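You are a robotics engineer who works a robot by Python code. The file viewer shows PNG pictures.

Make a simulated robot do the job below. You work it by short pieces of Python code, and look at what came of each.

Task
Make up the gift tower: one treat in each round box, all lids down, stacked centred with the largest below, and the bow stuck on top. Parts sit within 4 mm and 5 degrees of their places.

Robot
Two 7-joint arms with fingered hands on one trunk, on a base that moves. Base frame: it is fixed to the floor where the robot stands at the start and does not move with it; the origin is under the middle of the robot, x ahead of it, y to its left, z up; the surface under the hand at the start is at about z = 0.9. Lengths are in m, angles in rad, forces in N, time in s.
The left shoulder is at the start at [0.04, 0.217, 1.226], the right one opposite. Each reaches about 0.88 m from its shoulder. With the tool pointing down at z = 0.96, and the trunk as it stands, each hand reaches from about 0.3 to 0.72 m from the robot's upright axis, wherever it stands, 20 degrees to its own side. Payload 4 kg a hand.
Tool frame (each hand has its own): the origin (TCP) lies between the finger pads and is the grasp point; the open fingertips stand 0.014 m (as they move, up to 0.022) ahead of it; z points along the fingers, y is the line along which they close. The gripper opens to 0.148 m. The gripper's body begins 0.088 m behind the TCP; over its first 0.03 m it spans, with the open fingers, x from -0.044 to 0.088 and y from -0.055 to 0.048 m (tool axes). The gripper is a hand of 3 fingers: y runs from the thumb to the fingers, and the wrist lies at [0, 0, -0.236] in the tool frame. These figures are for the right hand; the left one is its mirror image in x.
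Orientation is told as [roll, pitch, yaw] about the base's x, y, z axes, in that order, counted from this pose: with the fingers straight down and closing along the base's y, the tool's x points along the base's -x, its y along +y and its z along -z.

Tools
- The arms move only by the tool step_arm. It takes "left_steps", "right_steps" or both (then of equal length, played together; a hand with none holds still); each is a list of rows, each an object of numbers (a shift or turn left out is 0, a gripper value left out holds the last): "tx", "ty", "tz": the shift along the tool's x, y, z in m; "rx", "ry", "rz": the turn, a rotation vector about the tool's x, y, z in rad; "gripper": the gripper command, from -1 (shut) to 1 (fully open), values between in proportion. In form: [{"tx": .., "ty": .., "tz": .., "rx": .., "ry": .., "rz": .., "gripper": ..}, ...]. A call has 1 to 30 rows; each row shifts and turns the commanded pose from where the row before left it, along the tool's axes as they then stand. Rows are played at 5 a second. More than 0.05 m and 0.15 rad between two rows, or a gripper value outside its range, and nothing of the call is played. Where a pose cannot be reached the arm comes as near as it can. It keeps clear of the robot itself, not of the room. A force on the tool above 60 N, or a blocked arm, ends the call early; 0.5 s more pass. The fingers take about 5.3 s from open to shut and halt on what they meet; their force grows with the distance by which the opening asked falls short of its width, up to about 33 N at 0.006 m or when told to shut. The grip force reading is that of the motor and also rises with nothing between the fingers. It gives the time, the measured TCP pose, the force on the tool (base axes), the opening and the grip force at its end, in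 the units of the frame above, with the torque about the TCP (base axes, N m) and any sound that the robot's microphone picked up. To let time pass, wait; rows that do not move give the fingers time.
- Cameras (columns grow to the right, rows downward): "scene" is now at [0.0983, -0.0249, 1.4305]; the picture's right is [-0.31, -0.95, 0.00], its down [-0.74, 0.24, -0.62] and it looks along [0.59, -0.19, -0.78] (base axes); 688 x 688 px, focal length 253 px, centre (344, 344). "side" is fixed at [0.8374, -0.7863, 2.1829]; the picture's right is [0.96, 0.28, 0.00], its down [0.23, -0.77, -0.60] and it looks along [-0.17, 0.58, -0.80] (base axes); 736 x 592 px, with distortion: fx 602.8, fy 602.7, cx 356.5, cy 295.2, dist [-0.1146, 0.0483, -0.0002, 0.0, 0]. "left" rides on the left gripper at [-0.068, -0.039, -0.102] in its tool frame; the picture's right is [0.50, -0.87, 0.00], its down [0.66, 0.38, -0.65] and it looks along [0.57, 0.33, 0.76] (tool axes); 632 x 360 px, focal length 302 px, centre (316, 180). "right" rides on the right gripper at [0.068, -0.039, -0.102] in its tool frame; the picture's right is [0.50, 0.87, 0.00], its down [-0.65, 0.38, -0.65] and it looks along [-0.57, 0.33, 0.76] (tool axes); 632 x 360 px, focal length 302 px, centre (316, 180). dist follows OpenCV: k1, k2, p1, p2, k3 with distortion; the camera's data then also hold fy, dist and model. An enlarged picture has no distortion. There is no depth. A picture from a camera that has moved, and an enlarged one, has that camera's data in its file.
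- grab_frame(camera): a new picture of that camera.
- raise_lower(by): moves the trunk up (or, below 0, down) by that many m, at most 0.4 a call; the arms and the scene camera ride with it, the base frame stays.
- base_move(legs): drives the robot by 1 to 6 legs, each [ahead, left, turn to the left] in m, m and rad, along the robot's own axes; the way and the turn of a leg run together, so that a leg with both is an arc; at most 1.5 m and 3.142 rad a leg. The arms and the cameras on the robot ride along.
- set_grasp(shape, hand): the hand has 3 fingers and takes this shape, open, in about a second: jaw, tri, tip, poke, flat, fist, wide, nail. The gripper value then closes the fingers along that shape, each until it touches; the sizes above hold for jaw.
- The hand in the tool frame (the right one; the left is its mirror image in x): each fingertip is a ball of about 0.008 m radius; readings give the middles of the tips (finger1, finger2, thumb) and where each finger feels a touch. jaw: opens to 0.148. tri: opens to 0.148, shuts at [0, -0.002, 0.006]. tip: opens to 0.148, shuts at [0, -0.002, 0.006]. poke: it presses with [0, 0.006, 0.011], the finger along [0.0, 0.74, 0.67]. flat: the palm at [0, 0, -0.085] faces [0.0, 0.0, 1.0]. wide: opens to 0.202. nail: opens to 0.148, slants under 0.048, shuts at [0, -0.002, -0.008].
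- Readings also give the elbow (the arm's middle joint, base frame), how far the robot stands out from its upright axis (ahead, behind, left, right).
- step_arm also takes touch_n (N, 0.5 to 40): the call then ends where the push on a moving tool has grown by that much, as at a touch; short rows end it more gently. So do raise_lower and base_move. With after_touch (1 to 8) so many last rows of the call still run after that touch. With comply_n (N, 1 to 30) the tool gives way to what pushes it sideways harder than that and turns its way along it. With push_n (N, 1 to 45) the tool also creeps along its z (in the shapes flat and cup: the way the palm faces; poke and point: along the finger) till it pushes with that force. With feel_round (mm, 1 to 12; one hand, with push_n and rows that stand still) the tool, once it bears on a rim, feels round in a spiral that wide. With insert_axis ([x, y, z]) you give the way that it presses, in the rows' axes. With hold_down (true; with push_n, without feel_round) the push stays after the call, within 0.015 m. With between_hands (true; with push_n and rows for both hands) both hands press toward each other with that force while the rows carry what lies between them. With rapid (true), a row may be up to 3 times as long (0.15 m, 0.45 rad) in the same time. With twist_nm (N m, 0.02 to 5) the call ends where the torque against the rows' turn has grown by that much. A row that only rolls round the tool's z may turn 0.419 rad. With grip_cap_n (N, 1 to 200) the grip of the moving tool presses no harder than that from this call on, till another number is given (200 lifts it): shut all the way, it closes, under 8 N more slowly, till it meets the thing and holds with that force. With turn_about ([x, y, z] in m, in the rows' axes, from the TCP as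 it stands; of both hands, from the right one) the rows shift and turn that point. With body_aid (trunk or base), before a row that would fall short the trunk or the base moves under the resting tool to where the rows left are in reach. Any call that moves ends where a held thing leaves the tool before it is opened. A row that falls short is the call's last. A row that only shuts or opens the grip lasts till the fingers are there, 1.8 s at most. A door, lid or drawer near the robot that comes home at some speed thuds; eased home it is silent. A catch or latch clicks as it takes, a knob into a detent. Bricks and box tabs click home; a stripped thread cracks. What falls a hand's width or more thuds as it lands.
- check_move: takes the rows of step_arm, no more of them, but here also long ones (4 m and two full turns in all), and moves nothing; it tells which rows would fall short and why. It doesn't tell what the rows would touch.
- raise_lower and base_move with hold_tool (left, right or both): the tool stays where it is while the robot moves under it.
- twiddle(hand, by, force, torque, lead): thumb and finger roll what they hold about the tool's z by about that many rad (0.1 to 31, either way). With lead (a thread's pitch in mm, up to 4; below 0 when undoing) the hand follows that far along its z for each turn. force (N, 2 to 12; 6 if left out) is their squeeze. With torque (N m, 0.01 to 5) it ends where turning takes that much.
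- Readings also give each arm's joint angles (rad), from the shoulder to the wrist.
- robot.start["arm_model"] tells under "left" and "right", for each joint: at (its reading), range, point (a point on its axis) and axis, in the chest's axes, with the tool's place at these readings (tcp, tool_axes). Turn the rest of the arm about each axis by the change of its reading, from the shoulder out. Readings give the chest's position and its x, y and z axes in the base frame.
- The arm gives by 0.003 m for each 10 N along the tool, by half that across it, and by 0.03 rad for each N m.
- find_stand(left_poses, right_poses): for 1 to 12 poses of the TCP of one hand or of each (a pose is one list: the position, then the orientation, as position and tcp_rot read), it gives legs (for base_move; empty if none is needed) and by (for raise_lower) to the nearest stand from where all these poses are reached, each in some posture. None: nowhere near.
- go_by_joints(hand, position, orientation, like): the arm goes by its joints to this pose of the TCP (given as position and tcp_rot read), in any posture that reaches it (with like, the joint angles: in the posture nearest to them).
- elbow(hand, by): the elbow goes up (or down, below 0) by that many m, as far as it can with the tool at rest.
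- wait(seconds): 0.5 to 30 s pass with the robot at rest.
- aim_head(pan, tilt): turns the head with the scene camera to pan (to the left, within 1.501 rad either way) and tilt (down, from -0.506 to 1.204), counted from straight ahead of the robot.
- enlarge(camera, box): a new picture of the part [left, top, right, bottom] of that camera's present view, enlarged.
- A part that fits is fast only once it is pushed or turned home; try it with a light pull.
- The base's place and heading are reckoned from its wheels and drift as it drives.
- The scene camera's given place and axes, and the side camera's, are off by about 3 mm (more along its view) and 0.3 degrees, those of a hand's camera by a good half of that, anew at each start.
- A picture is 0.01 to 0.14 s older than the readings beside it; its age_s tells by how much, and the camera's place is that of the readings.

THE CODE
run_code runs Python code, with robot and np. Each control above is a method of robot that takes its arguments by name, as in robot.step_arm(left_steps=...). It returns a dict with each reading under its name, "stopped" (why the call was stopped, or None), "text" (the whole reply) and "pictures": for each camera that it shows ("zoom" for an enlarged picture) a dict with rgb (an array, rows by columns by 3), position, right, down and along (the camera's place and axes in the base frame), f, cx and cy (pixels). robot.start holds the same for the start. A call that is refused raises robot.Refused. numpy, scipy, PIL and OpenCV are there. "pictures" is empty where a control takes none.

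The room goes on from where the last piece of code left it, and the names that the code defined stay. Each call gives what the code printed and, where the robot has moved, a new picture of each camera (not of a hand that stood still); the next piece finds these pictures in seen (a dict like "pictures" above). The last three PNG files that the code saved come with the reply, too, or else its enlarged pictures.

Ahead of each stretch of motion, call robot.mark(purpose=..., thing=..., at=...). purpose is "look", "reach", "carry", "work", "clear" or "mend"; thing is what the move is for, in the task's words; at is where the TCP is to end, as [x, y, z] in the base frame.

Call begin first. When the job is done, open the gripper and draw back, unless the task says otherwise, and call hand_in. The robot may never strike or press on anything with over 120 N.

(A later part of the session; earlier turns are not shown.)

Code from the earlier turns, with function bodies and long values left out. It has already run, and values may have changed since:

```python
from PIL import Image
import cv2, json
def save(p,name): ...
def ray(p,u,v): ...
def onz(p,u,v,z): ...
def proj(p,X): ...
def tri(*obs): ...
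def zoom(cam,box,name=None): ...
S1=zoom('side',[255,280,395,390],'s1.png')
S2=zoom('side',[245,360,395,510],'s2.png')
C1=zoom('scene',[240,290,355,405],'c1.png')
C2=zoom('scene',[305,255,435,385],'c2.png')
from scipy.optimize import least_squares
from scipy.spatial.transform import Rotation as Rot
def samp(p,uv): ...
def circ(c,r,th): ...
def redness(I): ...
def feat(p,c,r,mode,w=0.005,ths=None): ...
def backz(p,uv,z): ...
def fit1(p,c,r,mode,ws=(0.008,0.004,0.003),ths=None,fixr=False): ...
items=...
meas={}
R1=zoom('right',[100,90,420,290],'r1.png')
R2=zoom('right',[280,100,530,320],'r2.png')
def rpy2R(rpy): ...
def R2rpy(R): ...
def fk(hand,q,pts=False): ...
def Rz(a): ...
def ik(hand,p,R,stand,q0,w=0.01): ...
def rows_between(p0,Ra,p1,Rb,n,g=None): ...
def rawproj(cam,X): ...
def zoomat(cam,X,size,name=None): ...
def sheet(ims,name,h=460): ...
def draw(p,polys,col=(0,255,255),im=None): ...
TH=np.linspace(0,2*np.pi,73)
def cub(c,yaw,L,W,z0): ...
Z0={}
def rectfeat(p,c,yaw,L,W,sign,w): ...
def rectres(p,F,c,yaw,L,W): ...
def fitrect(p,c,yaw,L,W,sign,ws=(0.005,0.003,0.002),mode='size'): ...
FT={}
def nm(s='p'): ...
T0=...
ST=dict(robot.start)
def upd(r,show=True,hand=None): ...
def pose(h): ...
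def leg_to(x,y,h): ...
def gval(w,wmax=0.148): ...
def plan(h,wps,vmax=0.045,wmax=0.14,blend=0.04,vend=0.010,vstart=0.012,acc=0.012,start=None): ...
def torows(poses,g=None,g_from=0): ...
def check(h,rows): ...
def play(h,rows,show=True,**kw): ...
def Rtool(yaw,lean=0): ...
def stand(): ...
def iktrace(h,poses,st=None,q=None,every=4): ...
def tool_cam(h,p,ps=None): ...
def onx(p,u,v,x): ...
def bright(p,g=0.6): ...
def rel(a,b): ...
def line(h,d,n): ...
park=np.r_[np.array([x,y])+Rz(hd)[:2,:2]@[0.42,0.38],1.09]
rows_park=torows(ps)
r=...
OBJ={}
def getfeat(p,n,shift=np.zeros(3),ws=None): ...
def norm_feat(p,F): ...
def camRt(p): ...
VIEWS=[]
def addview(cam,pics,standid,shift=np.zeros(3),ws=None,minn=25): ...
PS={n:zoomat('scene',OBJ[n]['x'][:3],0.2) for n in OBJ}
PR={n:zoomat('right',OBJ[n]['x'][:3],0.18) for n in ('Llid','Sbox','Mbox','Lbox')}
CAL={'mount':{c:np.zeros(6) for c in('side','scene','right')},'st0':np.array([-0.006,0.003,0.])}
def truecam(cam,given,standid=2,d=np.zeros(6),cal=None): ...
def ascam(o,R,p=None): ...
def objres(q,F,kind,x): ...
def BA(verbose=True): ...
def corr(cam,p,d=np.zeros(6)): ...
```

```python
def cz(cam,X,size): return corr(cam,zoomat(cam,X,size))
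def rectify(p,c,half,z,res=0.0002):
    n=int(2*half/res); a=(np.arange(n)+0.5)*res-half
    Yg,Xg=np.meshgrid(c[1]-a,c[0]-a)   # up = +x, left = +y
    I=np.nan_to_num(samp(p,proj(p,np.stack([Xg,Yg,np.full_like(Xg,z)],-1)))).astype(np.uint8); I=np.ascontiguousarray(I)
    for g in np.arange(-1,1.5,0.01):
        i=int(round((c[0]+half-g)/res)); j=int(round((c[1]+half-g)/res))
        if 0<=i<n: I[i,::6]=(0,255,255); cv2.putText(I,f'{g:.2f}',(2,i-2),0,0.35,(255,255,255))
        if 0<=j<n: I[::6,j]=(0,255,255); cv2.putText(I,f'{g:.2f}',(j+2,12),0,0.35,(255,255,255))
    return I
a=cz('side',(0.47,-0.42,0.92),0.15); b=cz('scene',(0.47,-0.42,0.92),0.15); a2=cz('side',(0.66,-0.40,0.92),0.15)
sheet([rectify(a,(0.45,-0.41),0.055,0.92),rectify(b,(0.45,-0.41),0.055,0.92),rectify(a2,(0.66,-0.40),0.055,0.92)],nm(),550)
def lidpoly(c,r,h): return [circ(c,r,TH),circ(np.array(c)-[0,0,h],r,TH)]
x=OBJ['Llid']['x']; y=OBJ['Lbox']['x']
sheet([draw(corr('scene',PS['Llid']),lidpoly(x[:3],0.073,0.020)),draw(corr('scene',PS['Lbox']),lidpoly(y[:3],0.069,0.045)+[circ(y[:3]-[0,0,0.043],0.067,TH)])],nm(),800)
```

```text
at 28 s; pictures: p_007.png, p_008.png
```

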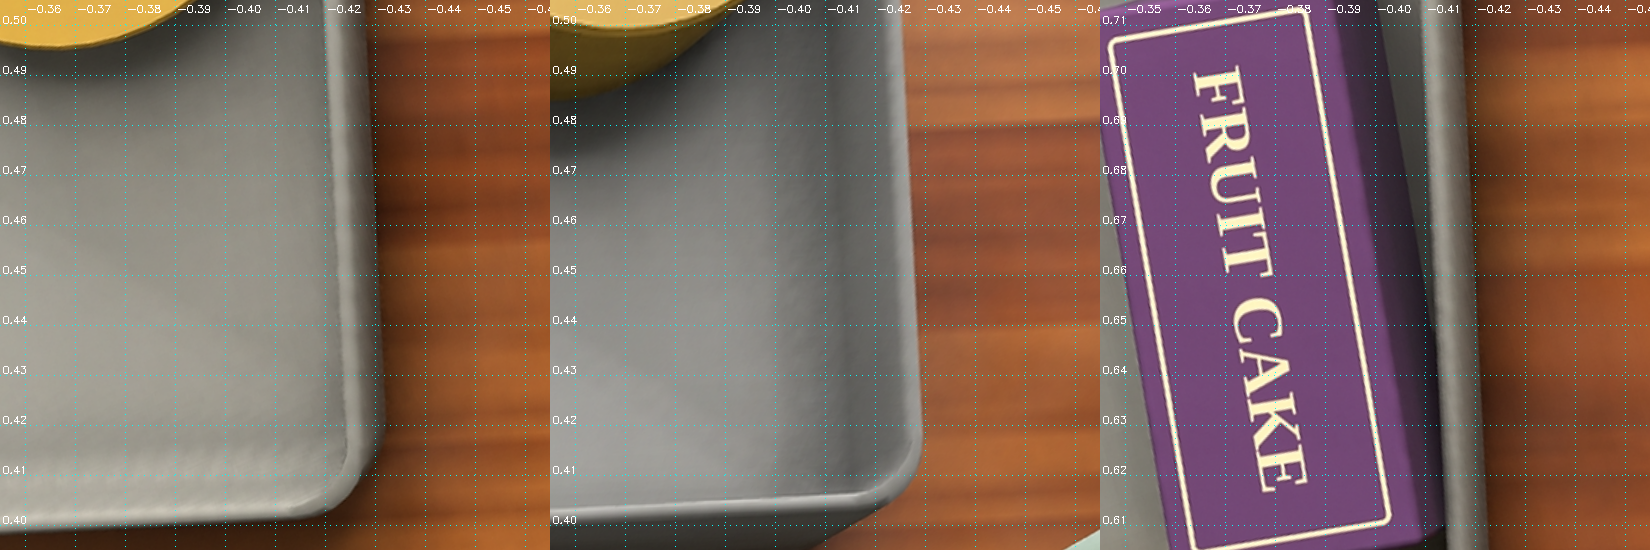

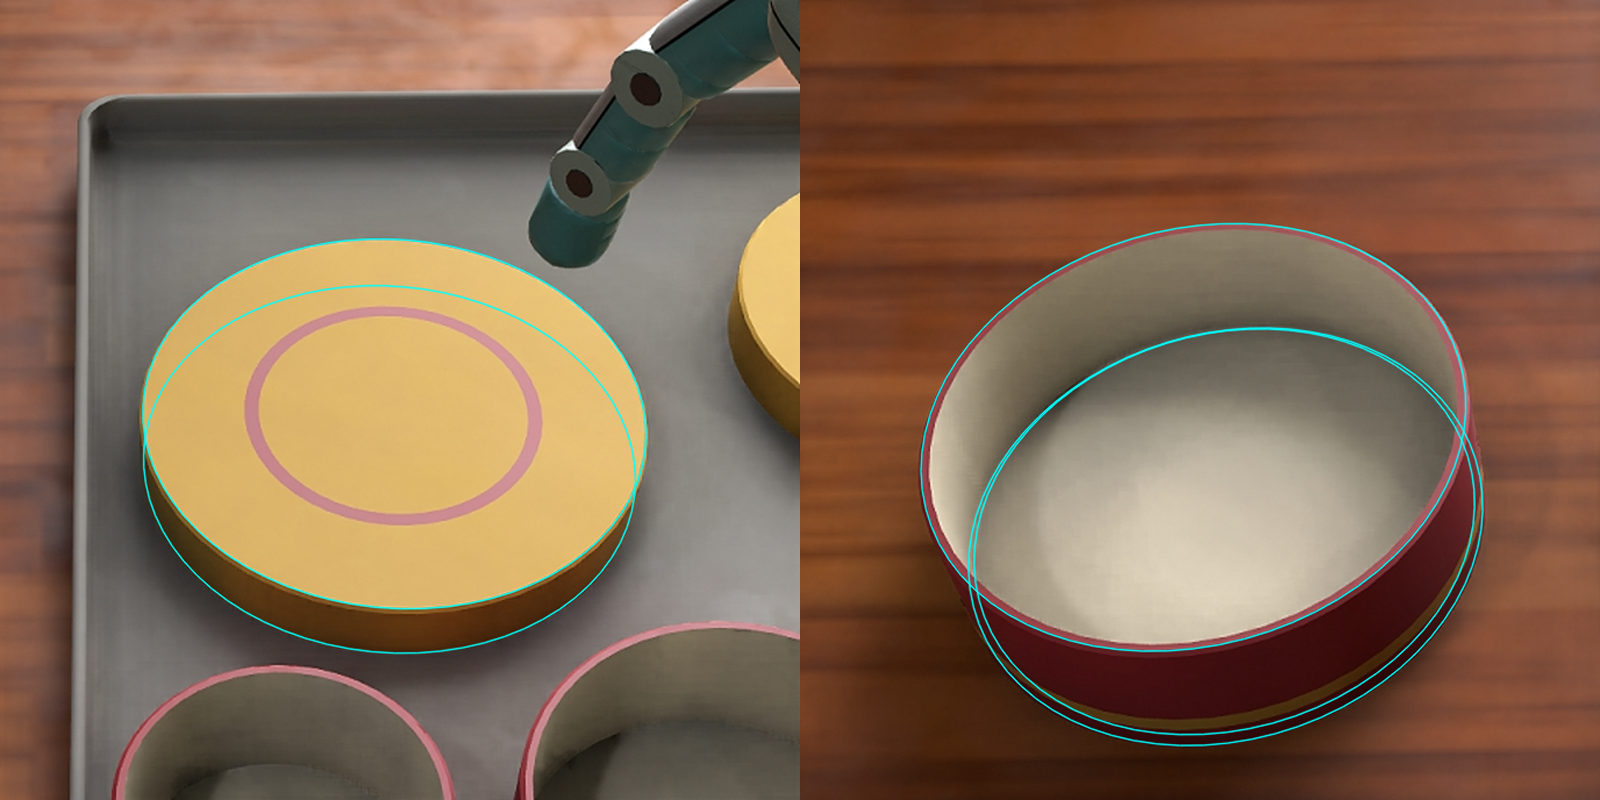

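```python
def sph(p,c,r):
    d=c-p['position']; L=np.linalg.norm(d); d/=L; a=np.cross(d,[0.3,0.5,0.8]); a/=np.linalg.norm(a); b=np.cross(d,a); rr=r*np.sqrt(1-(r/L)**2)
    return c-d*r*r/L+rr*(np.outer(np.cos(TH),a)+np.outer(np.sin(TH),b))
def crop(p,X,size,out=400):
    u,v=proj(p,X); z=(np.array(X)-p['position'])@p['along']; s=out/(size*p['f']/z)
    M=np.array([[s,0,out/2-s*u+0.5*s-0.5],[0,s,out/2-s*v+0.5*s-0.5]]); q=dict(p)
    q['rgb']=cv2.warpAffine(p['rgb'],M,(out,out),flags=cv2.INTER_CUBIC); q['f']=p['f']*s; q['cx']=out/2+s*(p['cx']-u); q['cy']=out/2+s*(p['cy']-v); return q
def nomtips(w):
    r=w/2+0.008; return np.array([[r*np.cos(np.pi/6),r/2,0.006],[-r*np.cos(np.pi/6),r/2,0.006],[0,-r,0.006]])
def grid(rowsim,name): Image.fromarray(np.vstack([np.hstack(r) for r in rowsim])).save(name)
P,R=pose('right'); tips=P+nomtips(0.148)@R.T
TP={c:[corr(c,zoomat(c,t,0.04),VIEWS[-1]['d'] if c=='right' else np.zeros(6)) for t in tips] for c in ('scene','side','right')}
ims=[]
for c in TP:
    row=[]
    for t,p in zip(tips,TP[c]):
        q=crop(p,t,0.04); row.append(draw(q,[sph(q,t,0.008)]))
    ims.append(row)
grid(ims,nm())
```

```text
at 28 s; pictures: p_009.png
```

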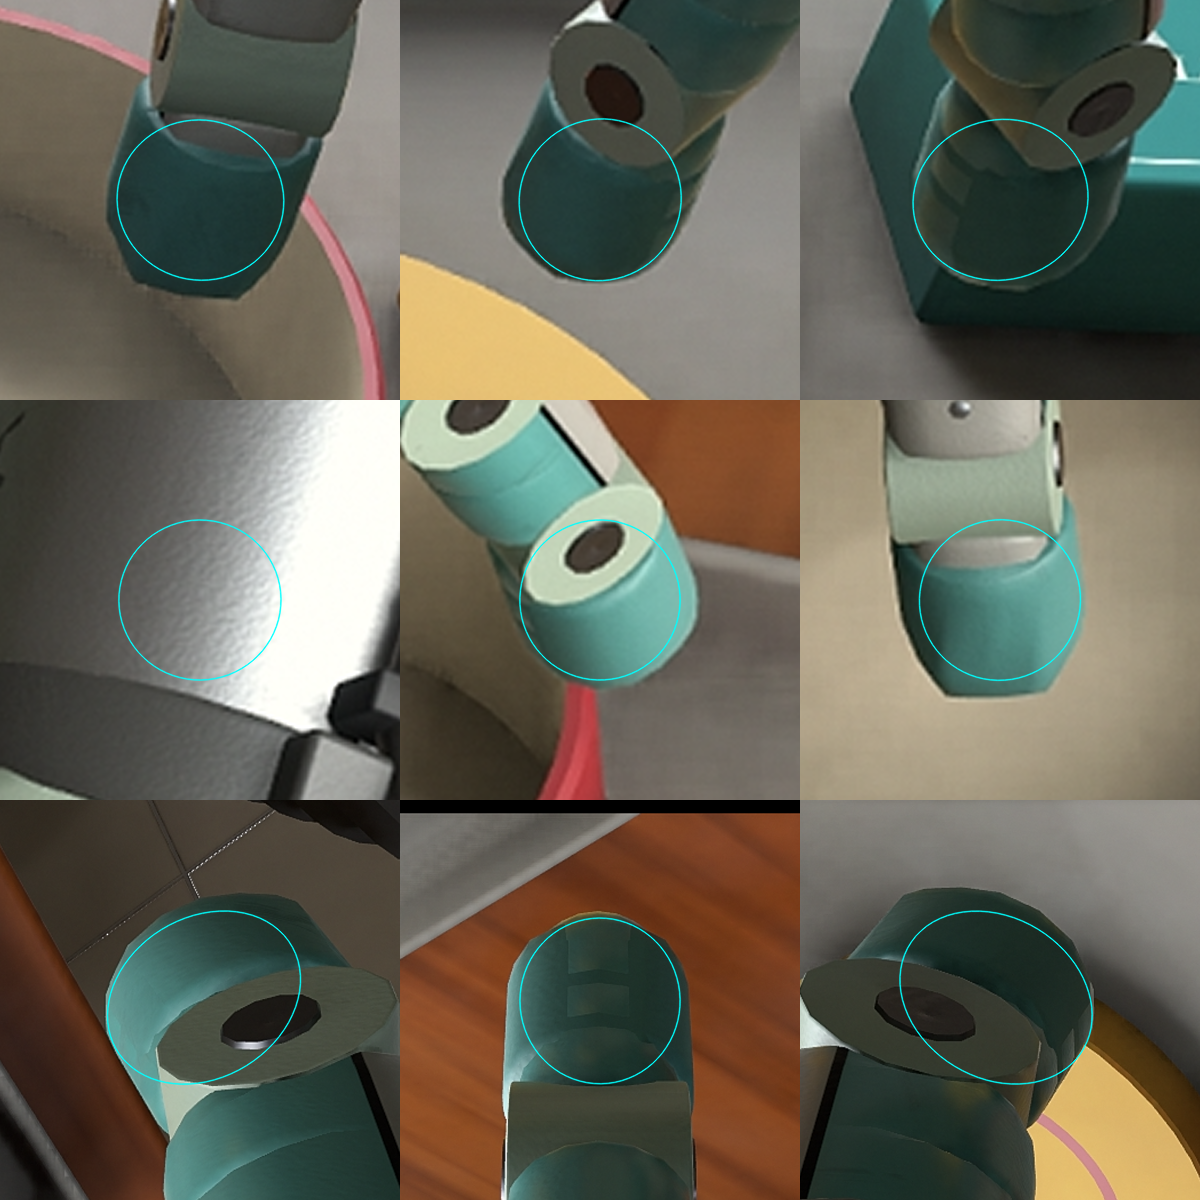

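```python
o,Rc=truecam('right',VIEWS[-1]['given'],2,VIEWS[-1]['d']); P,R=pose('right')
HE=(R.T@(o-P),R.T@Rc); print(HE)
x=OBJ['fruit']['x']; Rg=Rtool(np.degrees(x[3])); Pg=x[:3]+0.0155*Rg[:,1]; Pg[2]=0.9302+0.006
robot.mark(purpose='reach',thing='treat (fruit cake)',at=Pg.tolist())
ps=plan('right',[(Pg+[0,0,0.09],Rg),(Pg+[0,0,0.03],Rg)],blend=0.08); rows=torows(ps,gval(0.09))
r=play('right',rows); print(Pg)
```

```text
(array([ 0.0677, -0.0397, -0.1034]), array([[ 0.4984, -0.6558, -0.5671],
       [ 0.8669,  0.3764,  0.3267],
       [-0.0008, -0.6545,  0.7561]]))
t: 31.8
right_position: [0.6567, -0.3666, 0.9645]
right_tcp_rot: [0.0, -0.005, 0.166]
right_wrist_force: [0.1, -0.4, -0.8]
right_torque: [0.0, -0.03, 0.0]
right_gripper_width: 0.0902
right_gripper_force: 0.1
right_shape: jaw
right_fingertips: [[0.0456, 0.0249, 0.0063], [-0.0464, 0.0264, 0.0065], [0.0002, -0.0527, 0.0066]]
right_joint angles: [1.356, 1.265, -1.337, 1.241, -2.257, 1.909, 1.1]
right_elbow: [0.3793, -0.4248, 1.2042]
right joints allow a turn about the tool's z of: [1.92, -4.189]
robot x, y, heading: [0.024, 0.0368, 0.341]
chest position: [0.0312, 0.0419, 1.2252]
chest axes: [[0.9422, 0.3351, -0.0036], [-0.3351, 0.9422, 0.0005], [0.0036, 0.0007, 1.0]]
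[ 0.6581 -0.3644  0.9362]
at 32 s; pictures: scene, right, side
```

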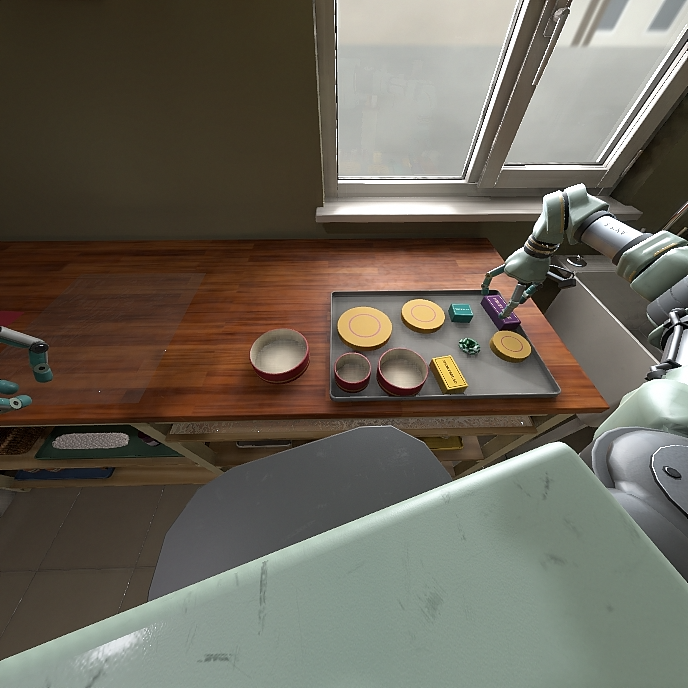

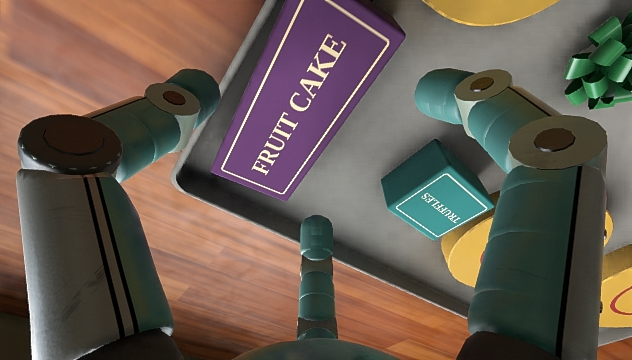

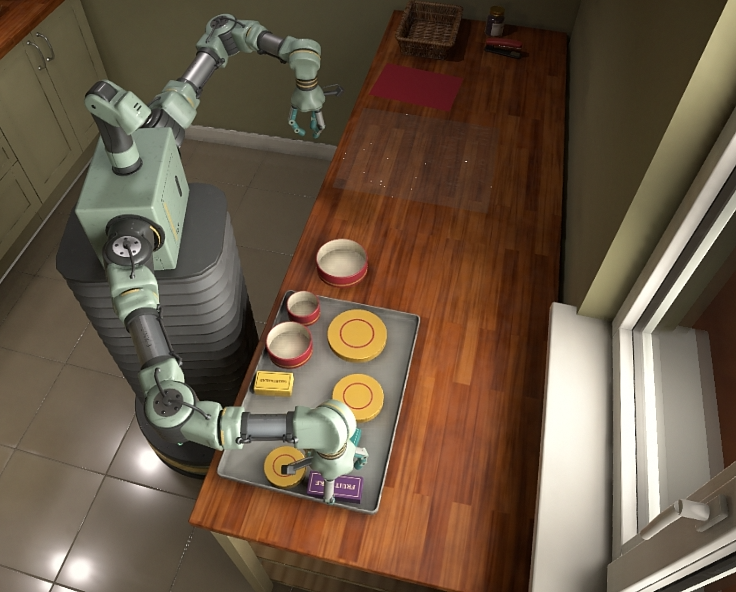

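```python
def feats(q,n,w):
    o=OBJ[n]; x=o['x']
    return rectfeat(q,x[:3],*x[3:],o['sign'],w) if o['kind']=='rect' else feat(q,x[:3],x[3],o['kind'],max(w,0.0035))
def localize(cam,names,ws=(0.0035,0.002,0.0015),pics=None,show=True):
    pics=pics or {n:zoomat(cam,OBJ[n]['x'][:3],2.4*(OBJ[n]['x'][3] if OBJ[n]['kind']!='rect' else OBJ[n]['x'][4]/2)) for n in names}
    g=camRt(pics[names[0]]); d=np.zeros(6); pr=np.array([.001]*3+[.002]*3)
    for w in ws:
        Fs={n:feats(corr(cam,pics[n],d),n,w) for n in names}; Fs={n:F for n,F in Fs.items() if len(F)>10}
        def f(d): return np.concatenate([objres(ascam(*truecam(cam,g,2,d),pics[n]),F,OBJ[n]['kind'],OBJ[n]['x'])/(0.0002 if OBJ[n]['kind']=='inner' else 0.0001) for n,F in Fs.items()])
        for sc in (8,2):
            d=least_squares(lambda d:np.r_[(lambda e:np.sign(e)*sc*np.sqrt(np.log1p((e/sc)**2)))(f(d))/4,d/pr],d,x_scale=0.001).x
    obs={}
    for n,F in Fs.items():
        e=objres(corr(cam,pics[n],d),F,OBJ[n]['kind'],OBJ[n]['x']); ok=abs(e)<0.0003; obs[n]=norm_feat(pics[n],F[ok])
        if show: print(' ',cam,n,'inliers',ok.sum(),'/',len(e),'med',round(np.median(abs(e))*1000,3))
    if show: print(' d',(d*1000).round(1))
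    return dict(cam=cam,stand=2,obs={n:F for n,F in obs.items() if len(F)>=25},given=g,d=d,tcp=pose('right'),t=ST['t'],pics=pics)
def handpose(v=None):
    if v is None: o,Rc=truecam('right',camRt(robot.grab_frame(camera='right')['pictures']['right']))
    else: o,Rc=truecam('right',v['given'],2,v['d'])
    R=Rc@HE[1].T; return o-R@HE[0],R
def tipcheck(H,cams=('scene','side'),ds={}):
    tips=H[0]+np.array(ST['right_fingertips'])@H[1].T; ims=[]
    for c in cams:
        row=[]
        for t in tips:
            q=crop(corr(c,zoomat(c,t,0.04),ds.get(c,np.zeros(6))),t,0.05); row.append(draw(q,[sph(q,t,0.008)]))
        ims.append(row)
    grid(ims,nm())
v=localize('right',['fruit','truf']); H=handpose(v); print('vision',H[0],R2rpy(H[1])); H0=handpose(); print('camera reading',H0[0],R2rpy(H0[1])); print('tcp reading',pose('right')[0])
vs=localize('scene',['Llid','Mlid','Slid','Sbox','Mbox','Lbox','short','truf'])
tipcheck(H,ds={'scene':vs['d']})
```

```text
right fruit inliers 57 / 57 med 0.057
  right truf inliers 60 / 60 med 0.015
 d [ 0.1 -0.2  0.1  0.3  1.   1.4]
vision [ 0.6565 -0.3675  0.9656] [ 0.0009 -0.002   0.1672]
camera reading [ 0.6567 -0.3676  0.9659] [-0.0005 -0.0032  0.1676]
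tcp reading [ 0.6567 -0.3666  0.9645]
  scene Llid inliers 120 / 120 med 0.023
  scene Mlid inliers 120 / 120 med 0.017
  scene Slid inliers 120 / 120 med 0.016
  scene Sbox inliers 120 / 120 med 0.001
  scene Mbox inliers 120 / 120 med 0.07
  scene Lbox inliers 120 / 120 med 0.07
  scene short inliers 60 / 60 med 0.02
  scene truf inliers 60 / 60 med 0.021
 d [-0.4 -0.2 -0.1 -0.2  0.4  0.2]
at 32 s; pictures: p_010.png
```

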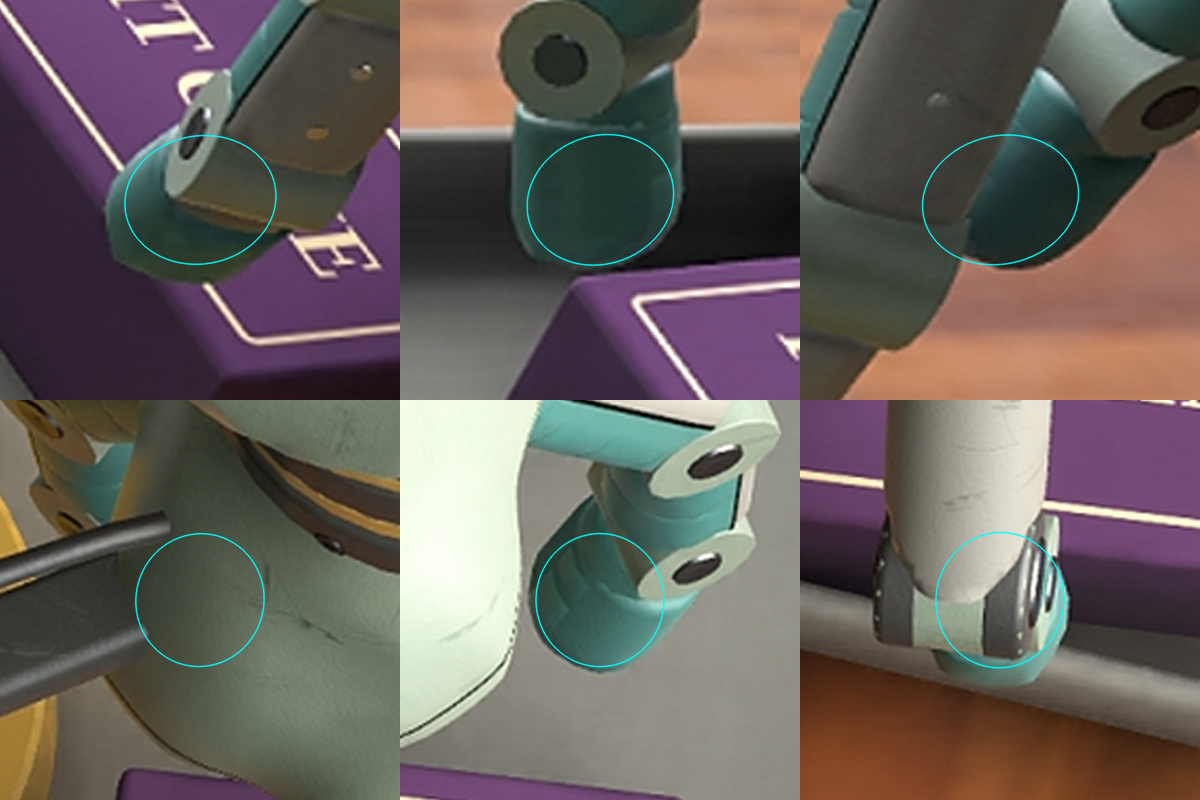

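```python
VIEWS.append(v); VIEWS.append(vs)
r=play('right',torows(plan('right',[(Pg,Rg)],vmax=0.005,vend=0.003,start=H)),show=False,touch_n=3)
print(handpose()[0],ST['right_wrist_force'],ST.get('right_touch'))
r=play('right',[{'gripper':-1}],grip_cap_n=12)
```

```text
[ 0.6585 -0.3618  0.9376] [-0.2, -0.3, 0.4] None
t: 37.0
right_position: [0.659, -0.3625, 0.9378]
right_tcp_rot: [0.002, -0.001, 0.154]
right_wrist_force: [0.0, 1.8, -0.2]
right_mean force: [0.04, 0.42, 0.05]
right_torque: [0.0, 0.02, -0.03]
right_gripper_width: 0.0542
right_gripper_force: 11.6
right_shape: jaw
right_fingertips: [[0.0142, 0.011, 0.0029], [-0.0114, 0.0118, 0.0037], [0.0005, -0.0491, 0.0056]]
right_touch: [[0.0136, 0.0065, 0.0035], [-0.0114, 0.005, 0.0037], [0.0003, -0.0433, 0.0059]]
right_joint angles: [1.286, 1.244, -1.323, 1.223, -2.224, 1.831, 1.148]
right_elbow: [0.3826, -0.4195, 1.1913]
right joints allow a turn about the tool's z of: [1.92, -4.189]
robot x, y, heading: [0.024, 0.0368, 0.341]
chest position: [0.0314, 0.0421, 1.2252]
chest axes: [[0.9422, 0.3351, -0.0038], [-0.3351, 0.9422, 0.0004], [0.0037, 0.0009, 1.0]]
at 37 s; pictures: scene, right, side
```

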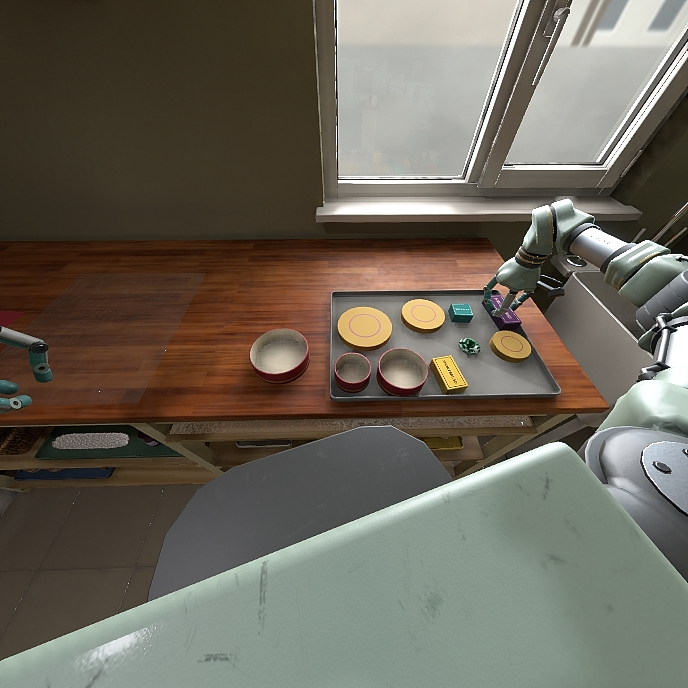

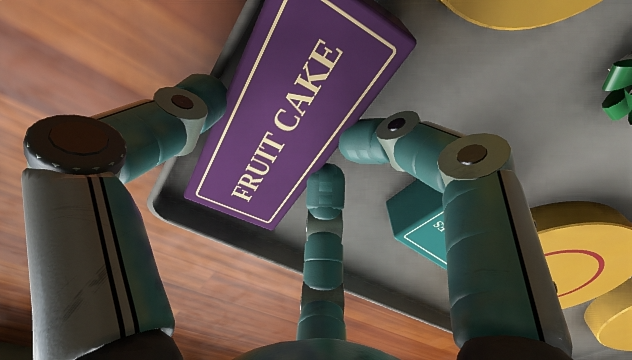

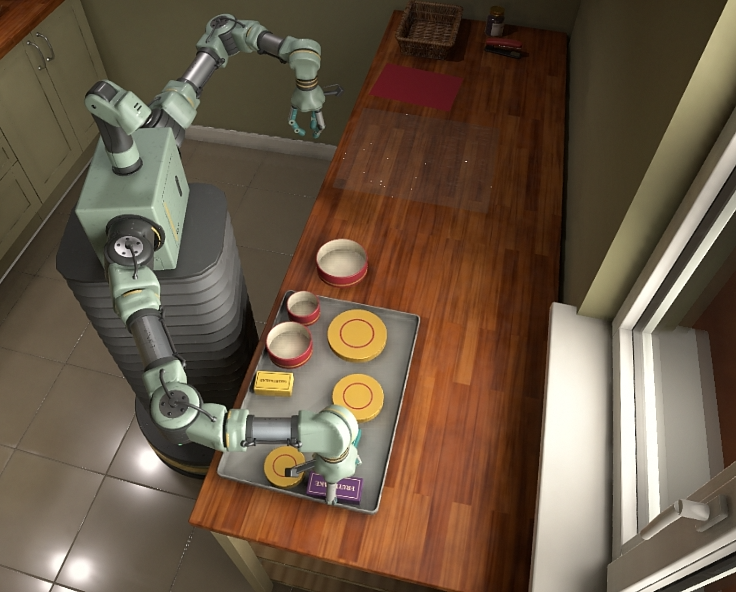

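```python
def incam(q,c,R):
    """camera q expressed in an object's frame (origin c, axes R)"""
    t=dict(q); t['position']=R.T@(q['position']-c)
    for k in('right','down','along'): t[k]=R.T@q[k]
    return t
def fit6(qs,n,c,R,ws=(0.0035,0.002,0.0015),show=True):
    o=OBJ[n]; x=o['x'].copy(); x[:3]=0
    if o['kind']=='rect': x[3]=0
    c=np.array(c,float)
    for w in ws:
        Fs=[(rectfeat(incam(q,c,R),x[:3],*x[3:],o['sign'],w) if o['kind']=='rect' else feat(incam(q,c,R),x[:3],x[3],o['kind'],max(w,0.0035))) for q in qs]
        def f(d):
            Rn=R@Rot.from_rotvec(d[3:]).as_matrix()
            return np.concatenate([objres(incam(q,c+d[:3],Rn),F,o['kind'],x) for q,F in zip(qs,Fs) if len(F)>5]+[d[3:]*1e-3])
        s=least_squares(f,np.zeros(6),loss='cauchy',f_scale=0.0006,x_scale=0.001); s=least_squares(f,s.x,loss='cauchy',f_scale=0.00015,x_scale=0.001)
        c=c+s.x[:3]; R=R@Rot.from_rotvec(s.x[3:]).as_matrix()
    if show: print(n,'at',c,'rpy deg',np.degrees(Rot.from_matrix(R).as_euler('xyz')).round(2),'med',round(np.median(abs(s.fun))*1000,3),'inl',(abs(s.fun)<0.0002).sum(),'/',len(s.fun))
    return c,R
vs=localize('scene',['Llid','Mlid','Slid','short','truf'],show=False)
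H=handpose(); x=OBJ['fruit']['x']
qr=cz('right',x[:3],0.14); qsd=cz('side',x[:3],0.14); qsc=corr('scene',zoomat('scene',x[:3],0.1),vs['d'])
c,Ro=fit6([qr],'fruit',x[:3],Rz(x[3])); fit6([qsd,qsc],'fruit',x[:3],Rz(x[3])); print(x)
print('tips in cake frame',(H[0]+np.array(ST['right_fingertips'])@H[1].T-c)@Ro)
print('touch in cake frame',(H[0]+np.array(ST['right_touch'])@H[1].T-c)@Ro)
sheet([zoom('right',[150,50,450,230]),crop(qsc,x[:3],0.13,600)],nm(),550)
```

```text
fruit at [ 0.6603 -0.3808  0.9341] rpy deg [ 0.93 -0.33  8.19] med 0.023 inl 59 / 59
fruit at [ 0.6606 -0.3819  0.935 ] rpy deg [ 0.9  -0.16  8.21] med 0.061 inl 99 / 112
[ 0.6607 -0.3797  0.9346  0.1639  0.1025  0.0392]
tips in cake frame [[-0.0135  0.0301  0.0001]
 [ 0.012   0.0313 -0.0008]
 [ 0.0011 -0.0298 -0.0019]]
touch in cake frame [[-0.0129  0.0256 -0.0004]
 [ 0.0121  0.0245 -0.0007]
 [ 0.0012 -0.024  -0.0022]]
at 37 s; pictures: p_011.png
```

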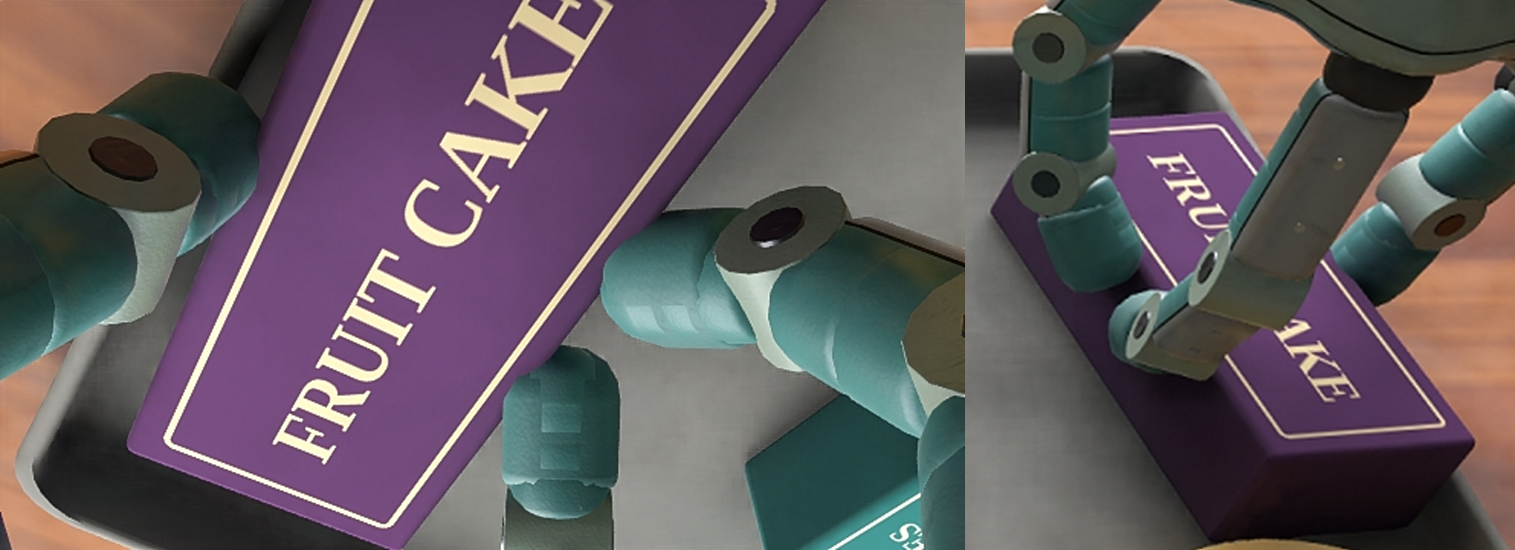

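```python
inh0=(H[1].T@(c-H[0]),H[1].T@Ro); print(inh0[0])
LBx=OBJ['Lbox']['x']
robot.mark(purpose='carry',thing='treat (fruit cake)',at=[float(LBx[0])-0.012,float(LBx[1])+0.015,0.936])
r=play('right',torows(plan('right',[(H[0]+[0,0.003,0.025],H[1])],vmax=0.012,vstart=0.005,acc=0.005,start=H)))
H=handpose(); qr=cz('right',H[0]+H[1]@inh0[0],0.14)
c,Ro=fit6([qr],'fruit',H[0]+H[1]@inh0[0],H[1]@inh0[1]); inh=(H[1].T@(c-H[0]),H[1].T@Ro); print(inh[0]-inh0[0],np.degrees(Rot.from_matrix(inh[1]@inh0[1].T).as_rotvec()))
sheet([qr],nm(),300)
```

```text
[ 0.0011 -0.0193  0.0033]
t: 38.2
right_position: [0.659, -0.3599, 0.9624]
right_tcp_rot: [0.002, -0.001, 0.156]
right_wrist_force: [0.4, -0.4, -0.1]
right_torque: [0.06, -0.01, -0.02]
right_gripper_width: 0.0555
right_gripper_force: 11.8
right_shape: jaw
right_fingertips: [[0.0147, 0.0085, 0.0028], [-0.0109, 0.0082, 0.0047], [0.0007, -0.0521, 0.006]]
right_touch: [[0.0154, 0.0024, 0.0046], [-0.0106, 0.0034, 0.0041], [-0.0003, -0.0473, 0.0067]]
right_joint angles: [1.349, 1.251, -1.332, 1.241, -2.258, 1.908, 1.122]
right_elbow: [0.3787, -0.4228, 1.202]
right joints allow a turn about the tool's z of: [1.92, -4.189]
robot x, y, heading: [0.024, 0.0368, 0.341]
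chest position: [0.0315, 0.0418, 1.2252]
chest axes: [[0.9422, 0.335, -0.0038], [-0.335, 0.9422, 0.0007], [0.0038, 0.0006, 1.0]]
fruit at [ 0.6599 -0.3808  0.9592] rpy deg [ 0.96 -1.48  9.22] med 0.028 inl 57 / 57
[ 0.0004 -0.0025  0.0004] [-0.0943 -1.099  -0.9569]
at 38 s; pictures: scene, right, side, p_012.png
```

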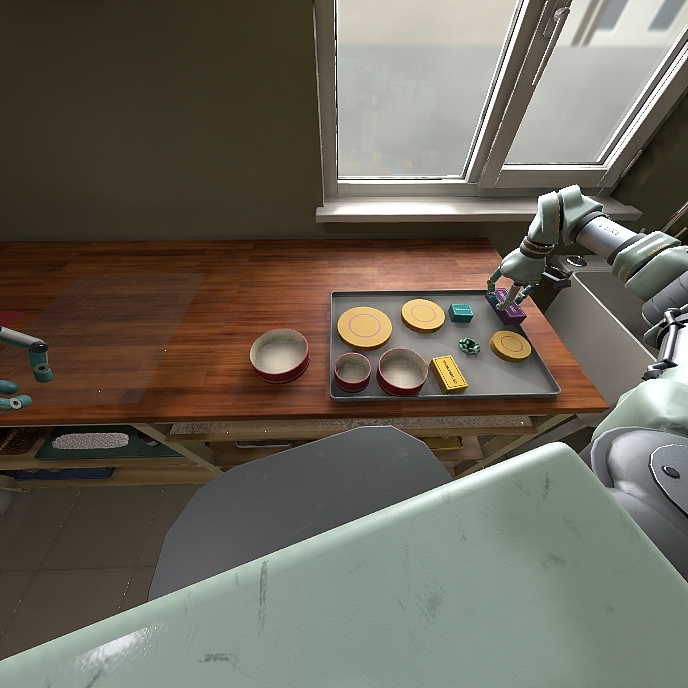

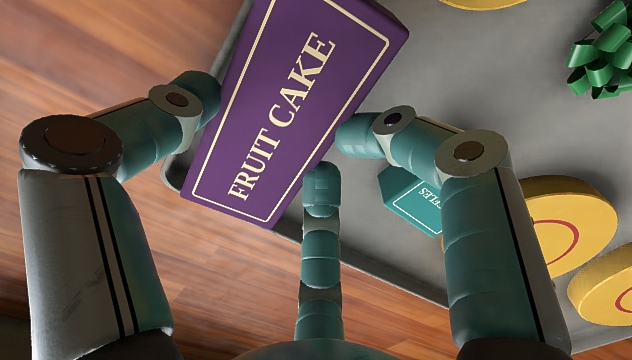

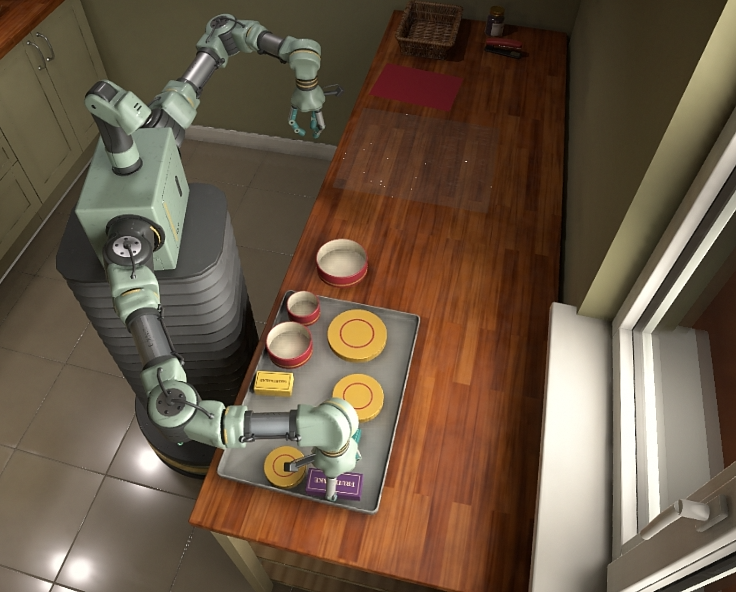

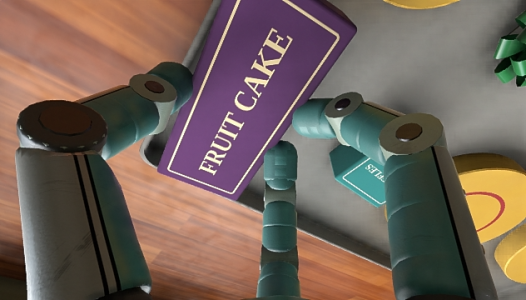

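```python
def hand_for(cw,yaw,inh,level=True):
    """hand pose that puts the held thing's origin at cw, level, with the hand's yaw about yaw (deg)"""
    R=Rtool(yaw)
    if level:
        nrm=R@inh[1][:,2]; ax=np.cross(nrm,[0,0,1]); R=Rot.from_rotvec(ax).as_matrix()@R
    return np.array(cw)-R@inh[0],R
Ph,Rh=hand_for([LBx[0],LBx[1],0.984],35,inh)
ps=plan('right',[(H[0]+[-0.015,0.05,0.042],None),(Ph+[0,0,0.025],Rh),(Ph,Rh)],vmax=0.038,acc=0.007,vstart=0.006,vend=0.006,blend=0.05,start=H); print(len(ps))
r=play('right',torows(ps))
H=handpose(); print(H[0],Ph)
cw=H[0]+H[1]@inh[0]; qr=cz('right',cw,0.16)
c,Ro=fit6([qr],'fruit',cw,H[1]@inh[1]); inh2=(H[1].T@(c-H[0]),H[1].T@Ro); print(inh2[0]-inh[0])
vs=localize('scene',['Slid','short','Sbox','Mbox','Lbox'])
qsd=cz('side',cw,0.16); qsc=corr('scene',zoomat('scene',cw,0.2),vs['d'])
c2,Ro2=fit6([qsd,qsc],'fruit',c,Ro); print(LBx)
sheet([qsc,qsd],nm(),600)
```

```text
23
t: 43.8
right_position: [0.4786, 0.2355, 0.9847]
right_tcp_rot: [-0.015, 0.024, 0.611]
right_wrist_force: [0.0, -0.1, -1.9]
right_torque: [-0.02, 0.05, 0.03]
right_gripper_width: 0.0559
right_gripper_force: 11.6
right_shape: jaw
right_fingertips: [[0.0152, 0.0081, 0.0033], [-0.0112, 0.0082, 0.0031], [0.0007, -0.0521, 0.006]]
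right_touch: [[0.0147, 0.0025, 0.0049], [-0.0112, 0.0029, 0.0044], [-0.0001, -0.048, 0.0055]]
right_joint angles: [1.456, 0.115, -1.41, 1.494, -2.431, 2.147, 1.92]
right_elbow: [0.4833, -0.0415, 1.1904]
right joints allow a turn about the tool's z of: [1.396, -5.061]
robot x, y, heading: [0.024, 0.0368, 0.341]
chest position: [0.0302, 0.0459, 1.2247]
chest axes: [[0.9422, 0.3351, -0.0046], [-0.3351, 0.9422, -0.0018], [0.0037, 0.0032, 1.0]]
[0.4788 0.2346 0.9854] [0.4777 0.2361 0.9874]
fruit at [0.4903 0.2155 0.9822] rpy deg [ 0.44  0.38 35.35] med 0.024 inl 56 / 56
[ 0.     -0.0003 -0.0001]
  scene Slid inliers 19 / 119 med 1.167
  scene short inliers 60 / 60 med 0.069
  scene Sbox inliers 120 / 120 med 0.053
  scene Mbox inliers 120 / 120 med 0.059
  scene Lbox inliers 90 / 120 med 0.081
 d [ 0.2 -0.5 -0.2 -0.8 -0.8  0.6]
fruit at [0.4903 0.2163 0.9825] rpy deg [ 0.42  0.52 35.39] med 0.027 inl 94 / 116
[0.4889 0.2173 0.9444 0.0669]
at 44 s; pictures: scene, right, side, p_013.png
```

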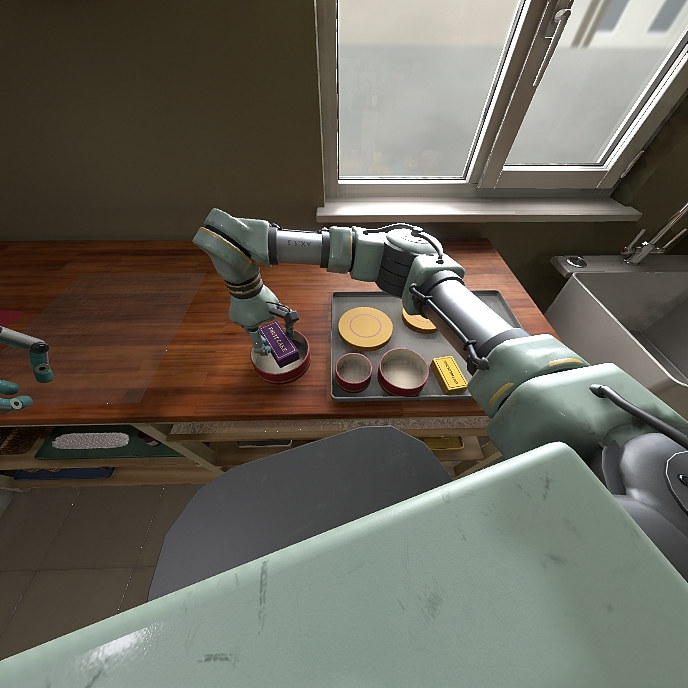

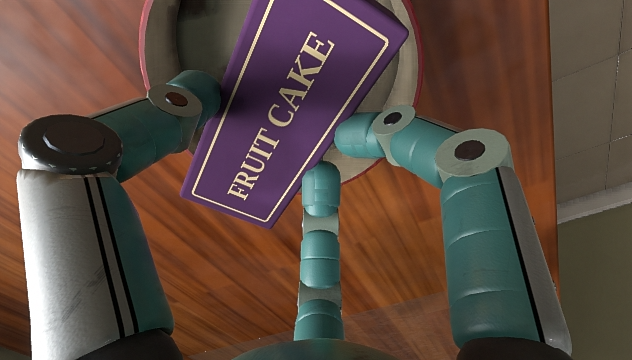

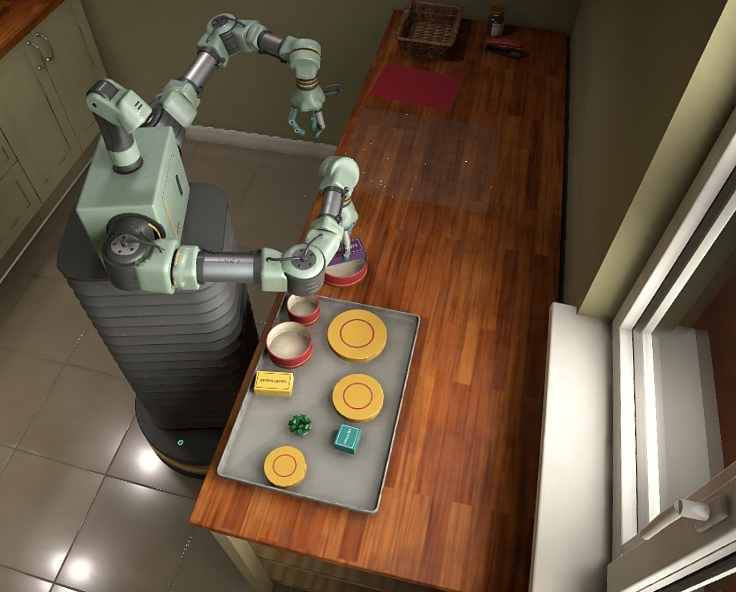

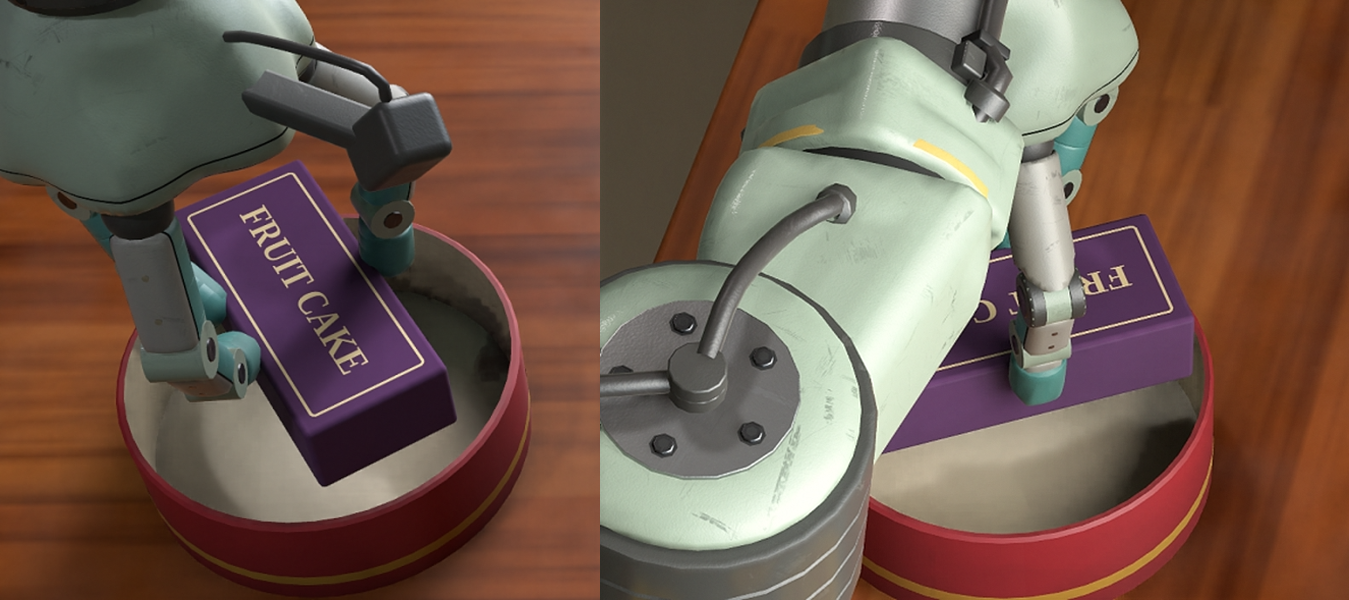

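```python
def lineH(H,d,n):
    v=H[1].T@np.array(d,float)/n
    return [dict(tx=float(v[0]),ty=float(v[1]),tz=float(v[2])) for _ in range(n)]
rows=lineH(H,[LBx[0]-c2[0],LBx[1]-c2[1],-0.004],1)+lineH(H,[0,0,-0.040],8)+lineH(H,[0,0,-0.009],4)
r=play('right',rows,touch_n=2.5)
H=handpose(); cw=H[0]+H[1]@inh2[0]; print(cw); qr=cz('right',cw,0.16); c,Ro=fit6([qr],'fruit',cw,H[1]@inh2[1])
sheet([zoomat('scene',cw,0.2)],nm(),600)
```

```text
t: 47.1
right_position: [0.4781, 0.2376, 0.9352]
right_tcp_rot: [-0.016, 0.024, 0.611]
right_wrist_force: [-0.6, -0.1, -1.5]
right_torque: [0.08, 0.0, 0.06]
right_gripper_width: 0.0559
right_gripper_force: 12.0
right_shape: jaw
right_fingertips: [[0.0152, 0.0081, 0.0033], [-0.0112, 0.0082, 0.0031], [0.0007, -0.0521, 0.006]]
right_touch: [[0.015, 0.003, 0.0027], [-0.0103, 0.0028, 0.0035], [0.0002, -0.0474, 0.0047]]
right_joint angles: [1.367, 0.11, -1.44, 1.475, -2.473, 2.07, 1.944]
right_elbow: [0.4773, -0.0393, 1.1577]
right joints allow a turn about the tool's z of: [1.222, -5.236]
robot x, y, heading: [0.024, 0.0368, 0.341]
chest position: [0.0302, 0.0461, 1.2247]
chest axes: [[0.9422, 0.3351, -0.0046], [-0.3351, 0.9422, -0.002], [0.0037, 0.0034, 1.0]]
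stopped in row 13 (right hand): the force on the tool changed by as much as was asked; the commanded pose now lies on the row's line, as far along as the tool got
STOPPED stopped in row 13 (right hand): the force on the tool changed by as much as was asked; the commanded pose now lies on the row's line, as far along as the tool got
[0.4884 0.2184 0.9329]
fruit at [0.4884 0.2182 0.9332] rpy deg [-0.04 -0.36 35.57] med 0.015 inl 56 / 56
at 47 s; pictures: scene, right, side, p_014.png
```

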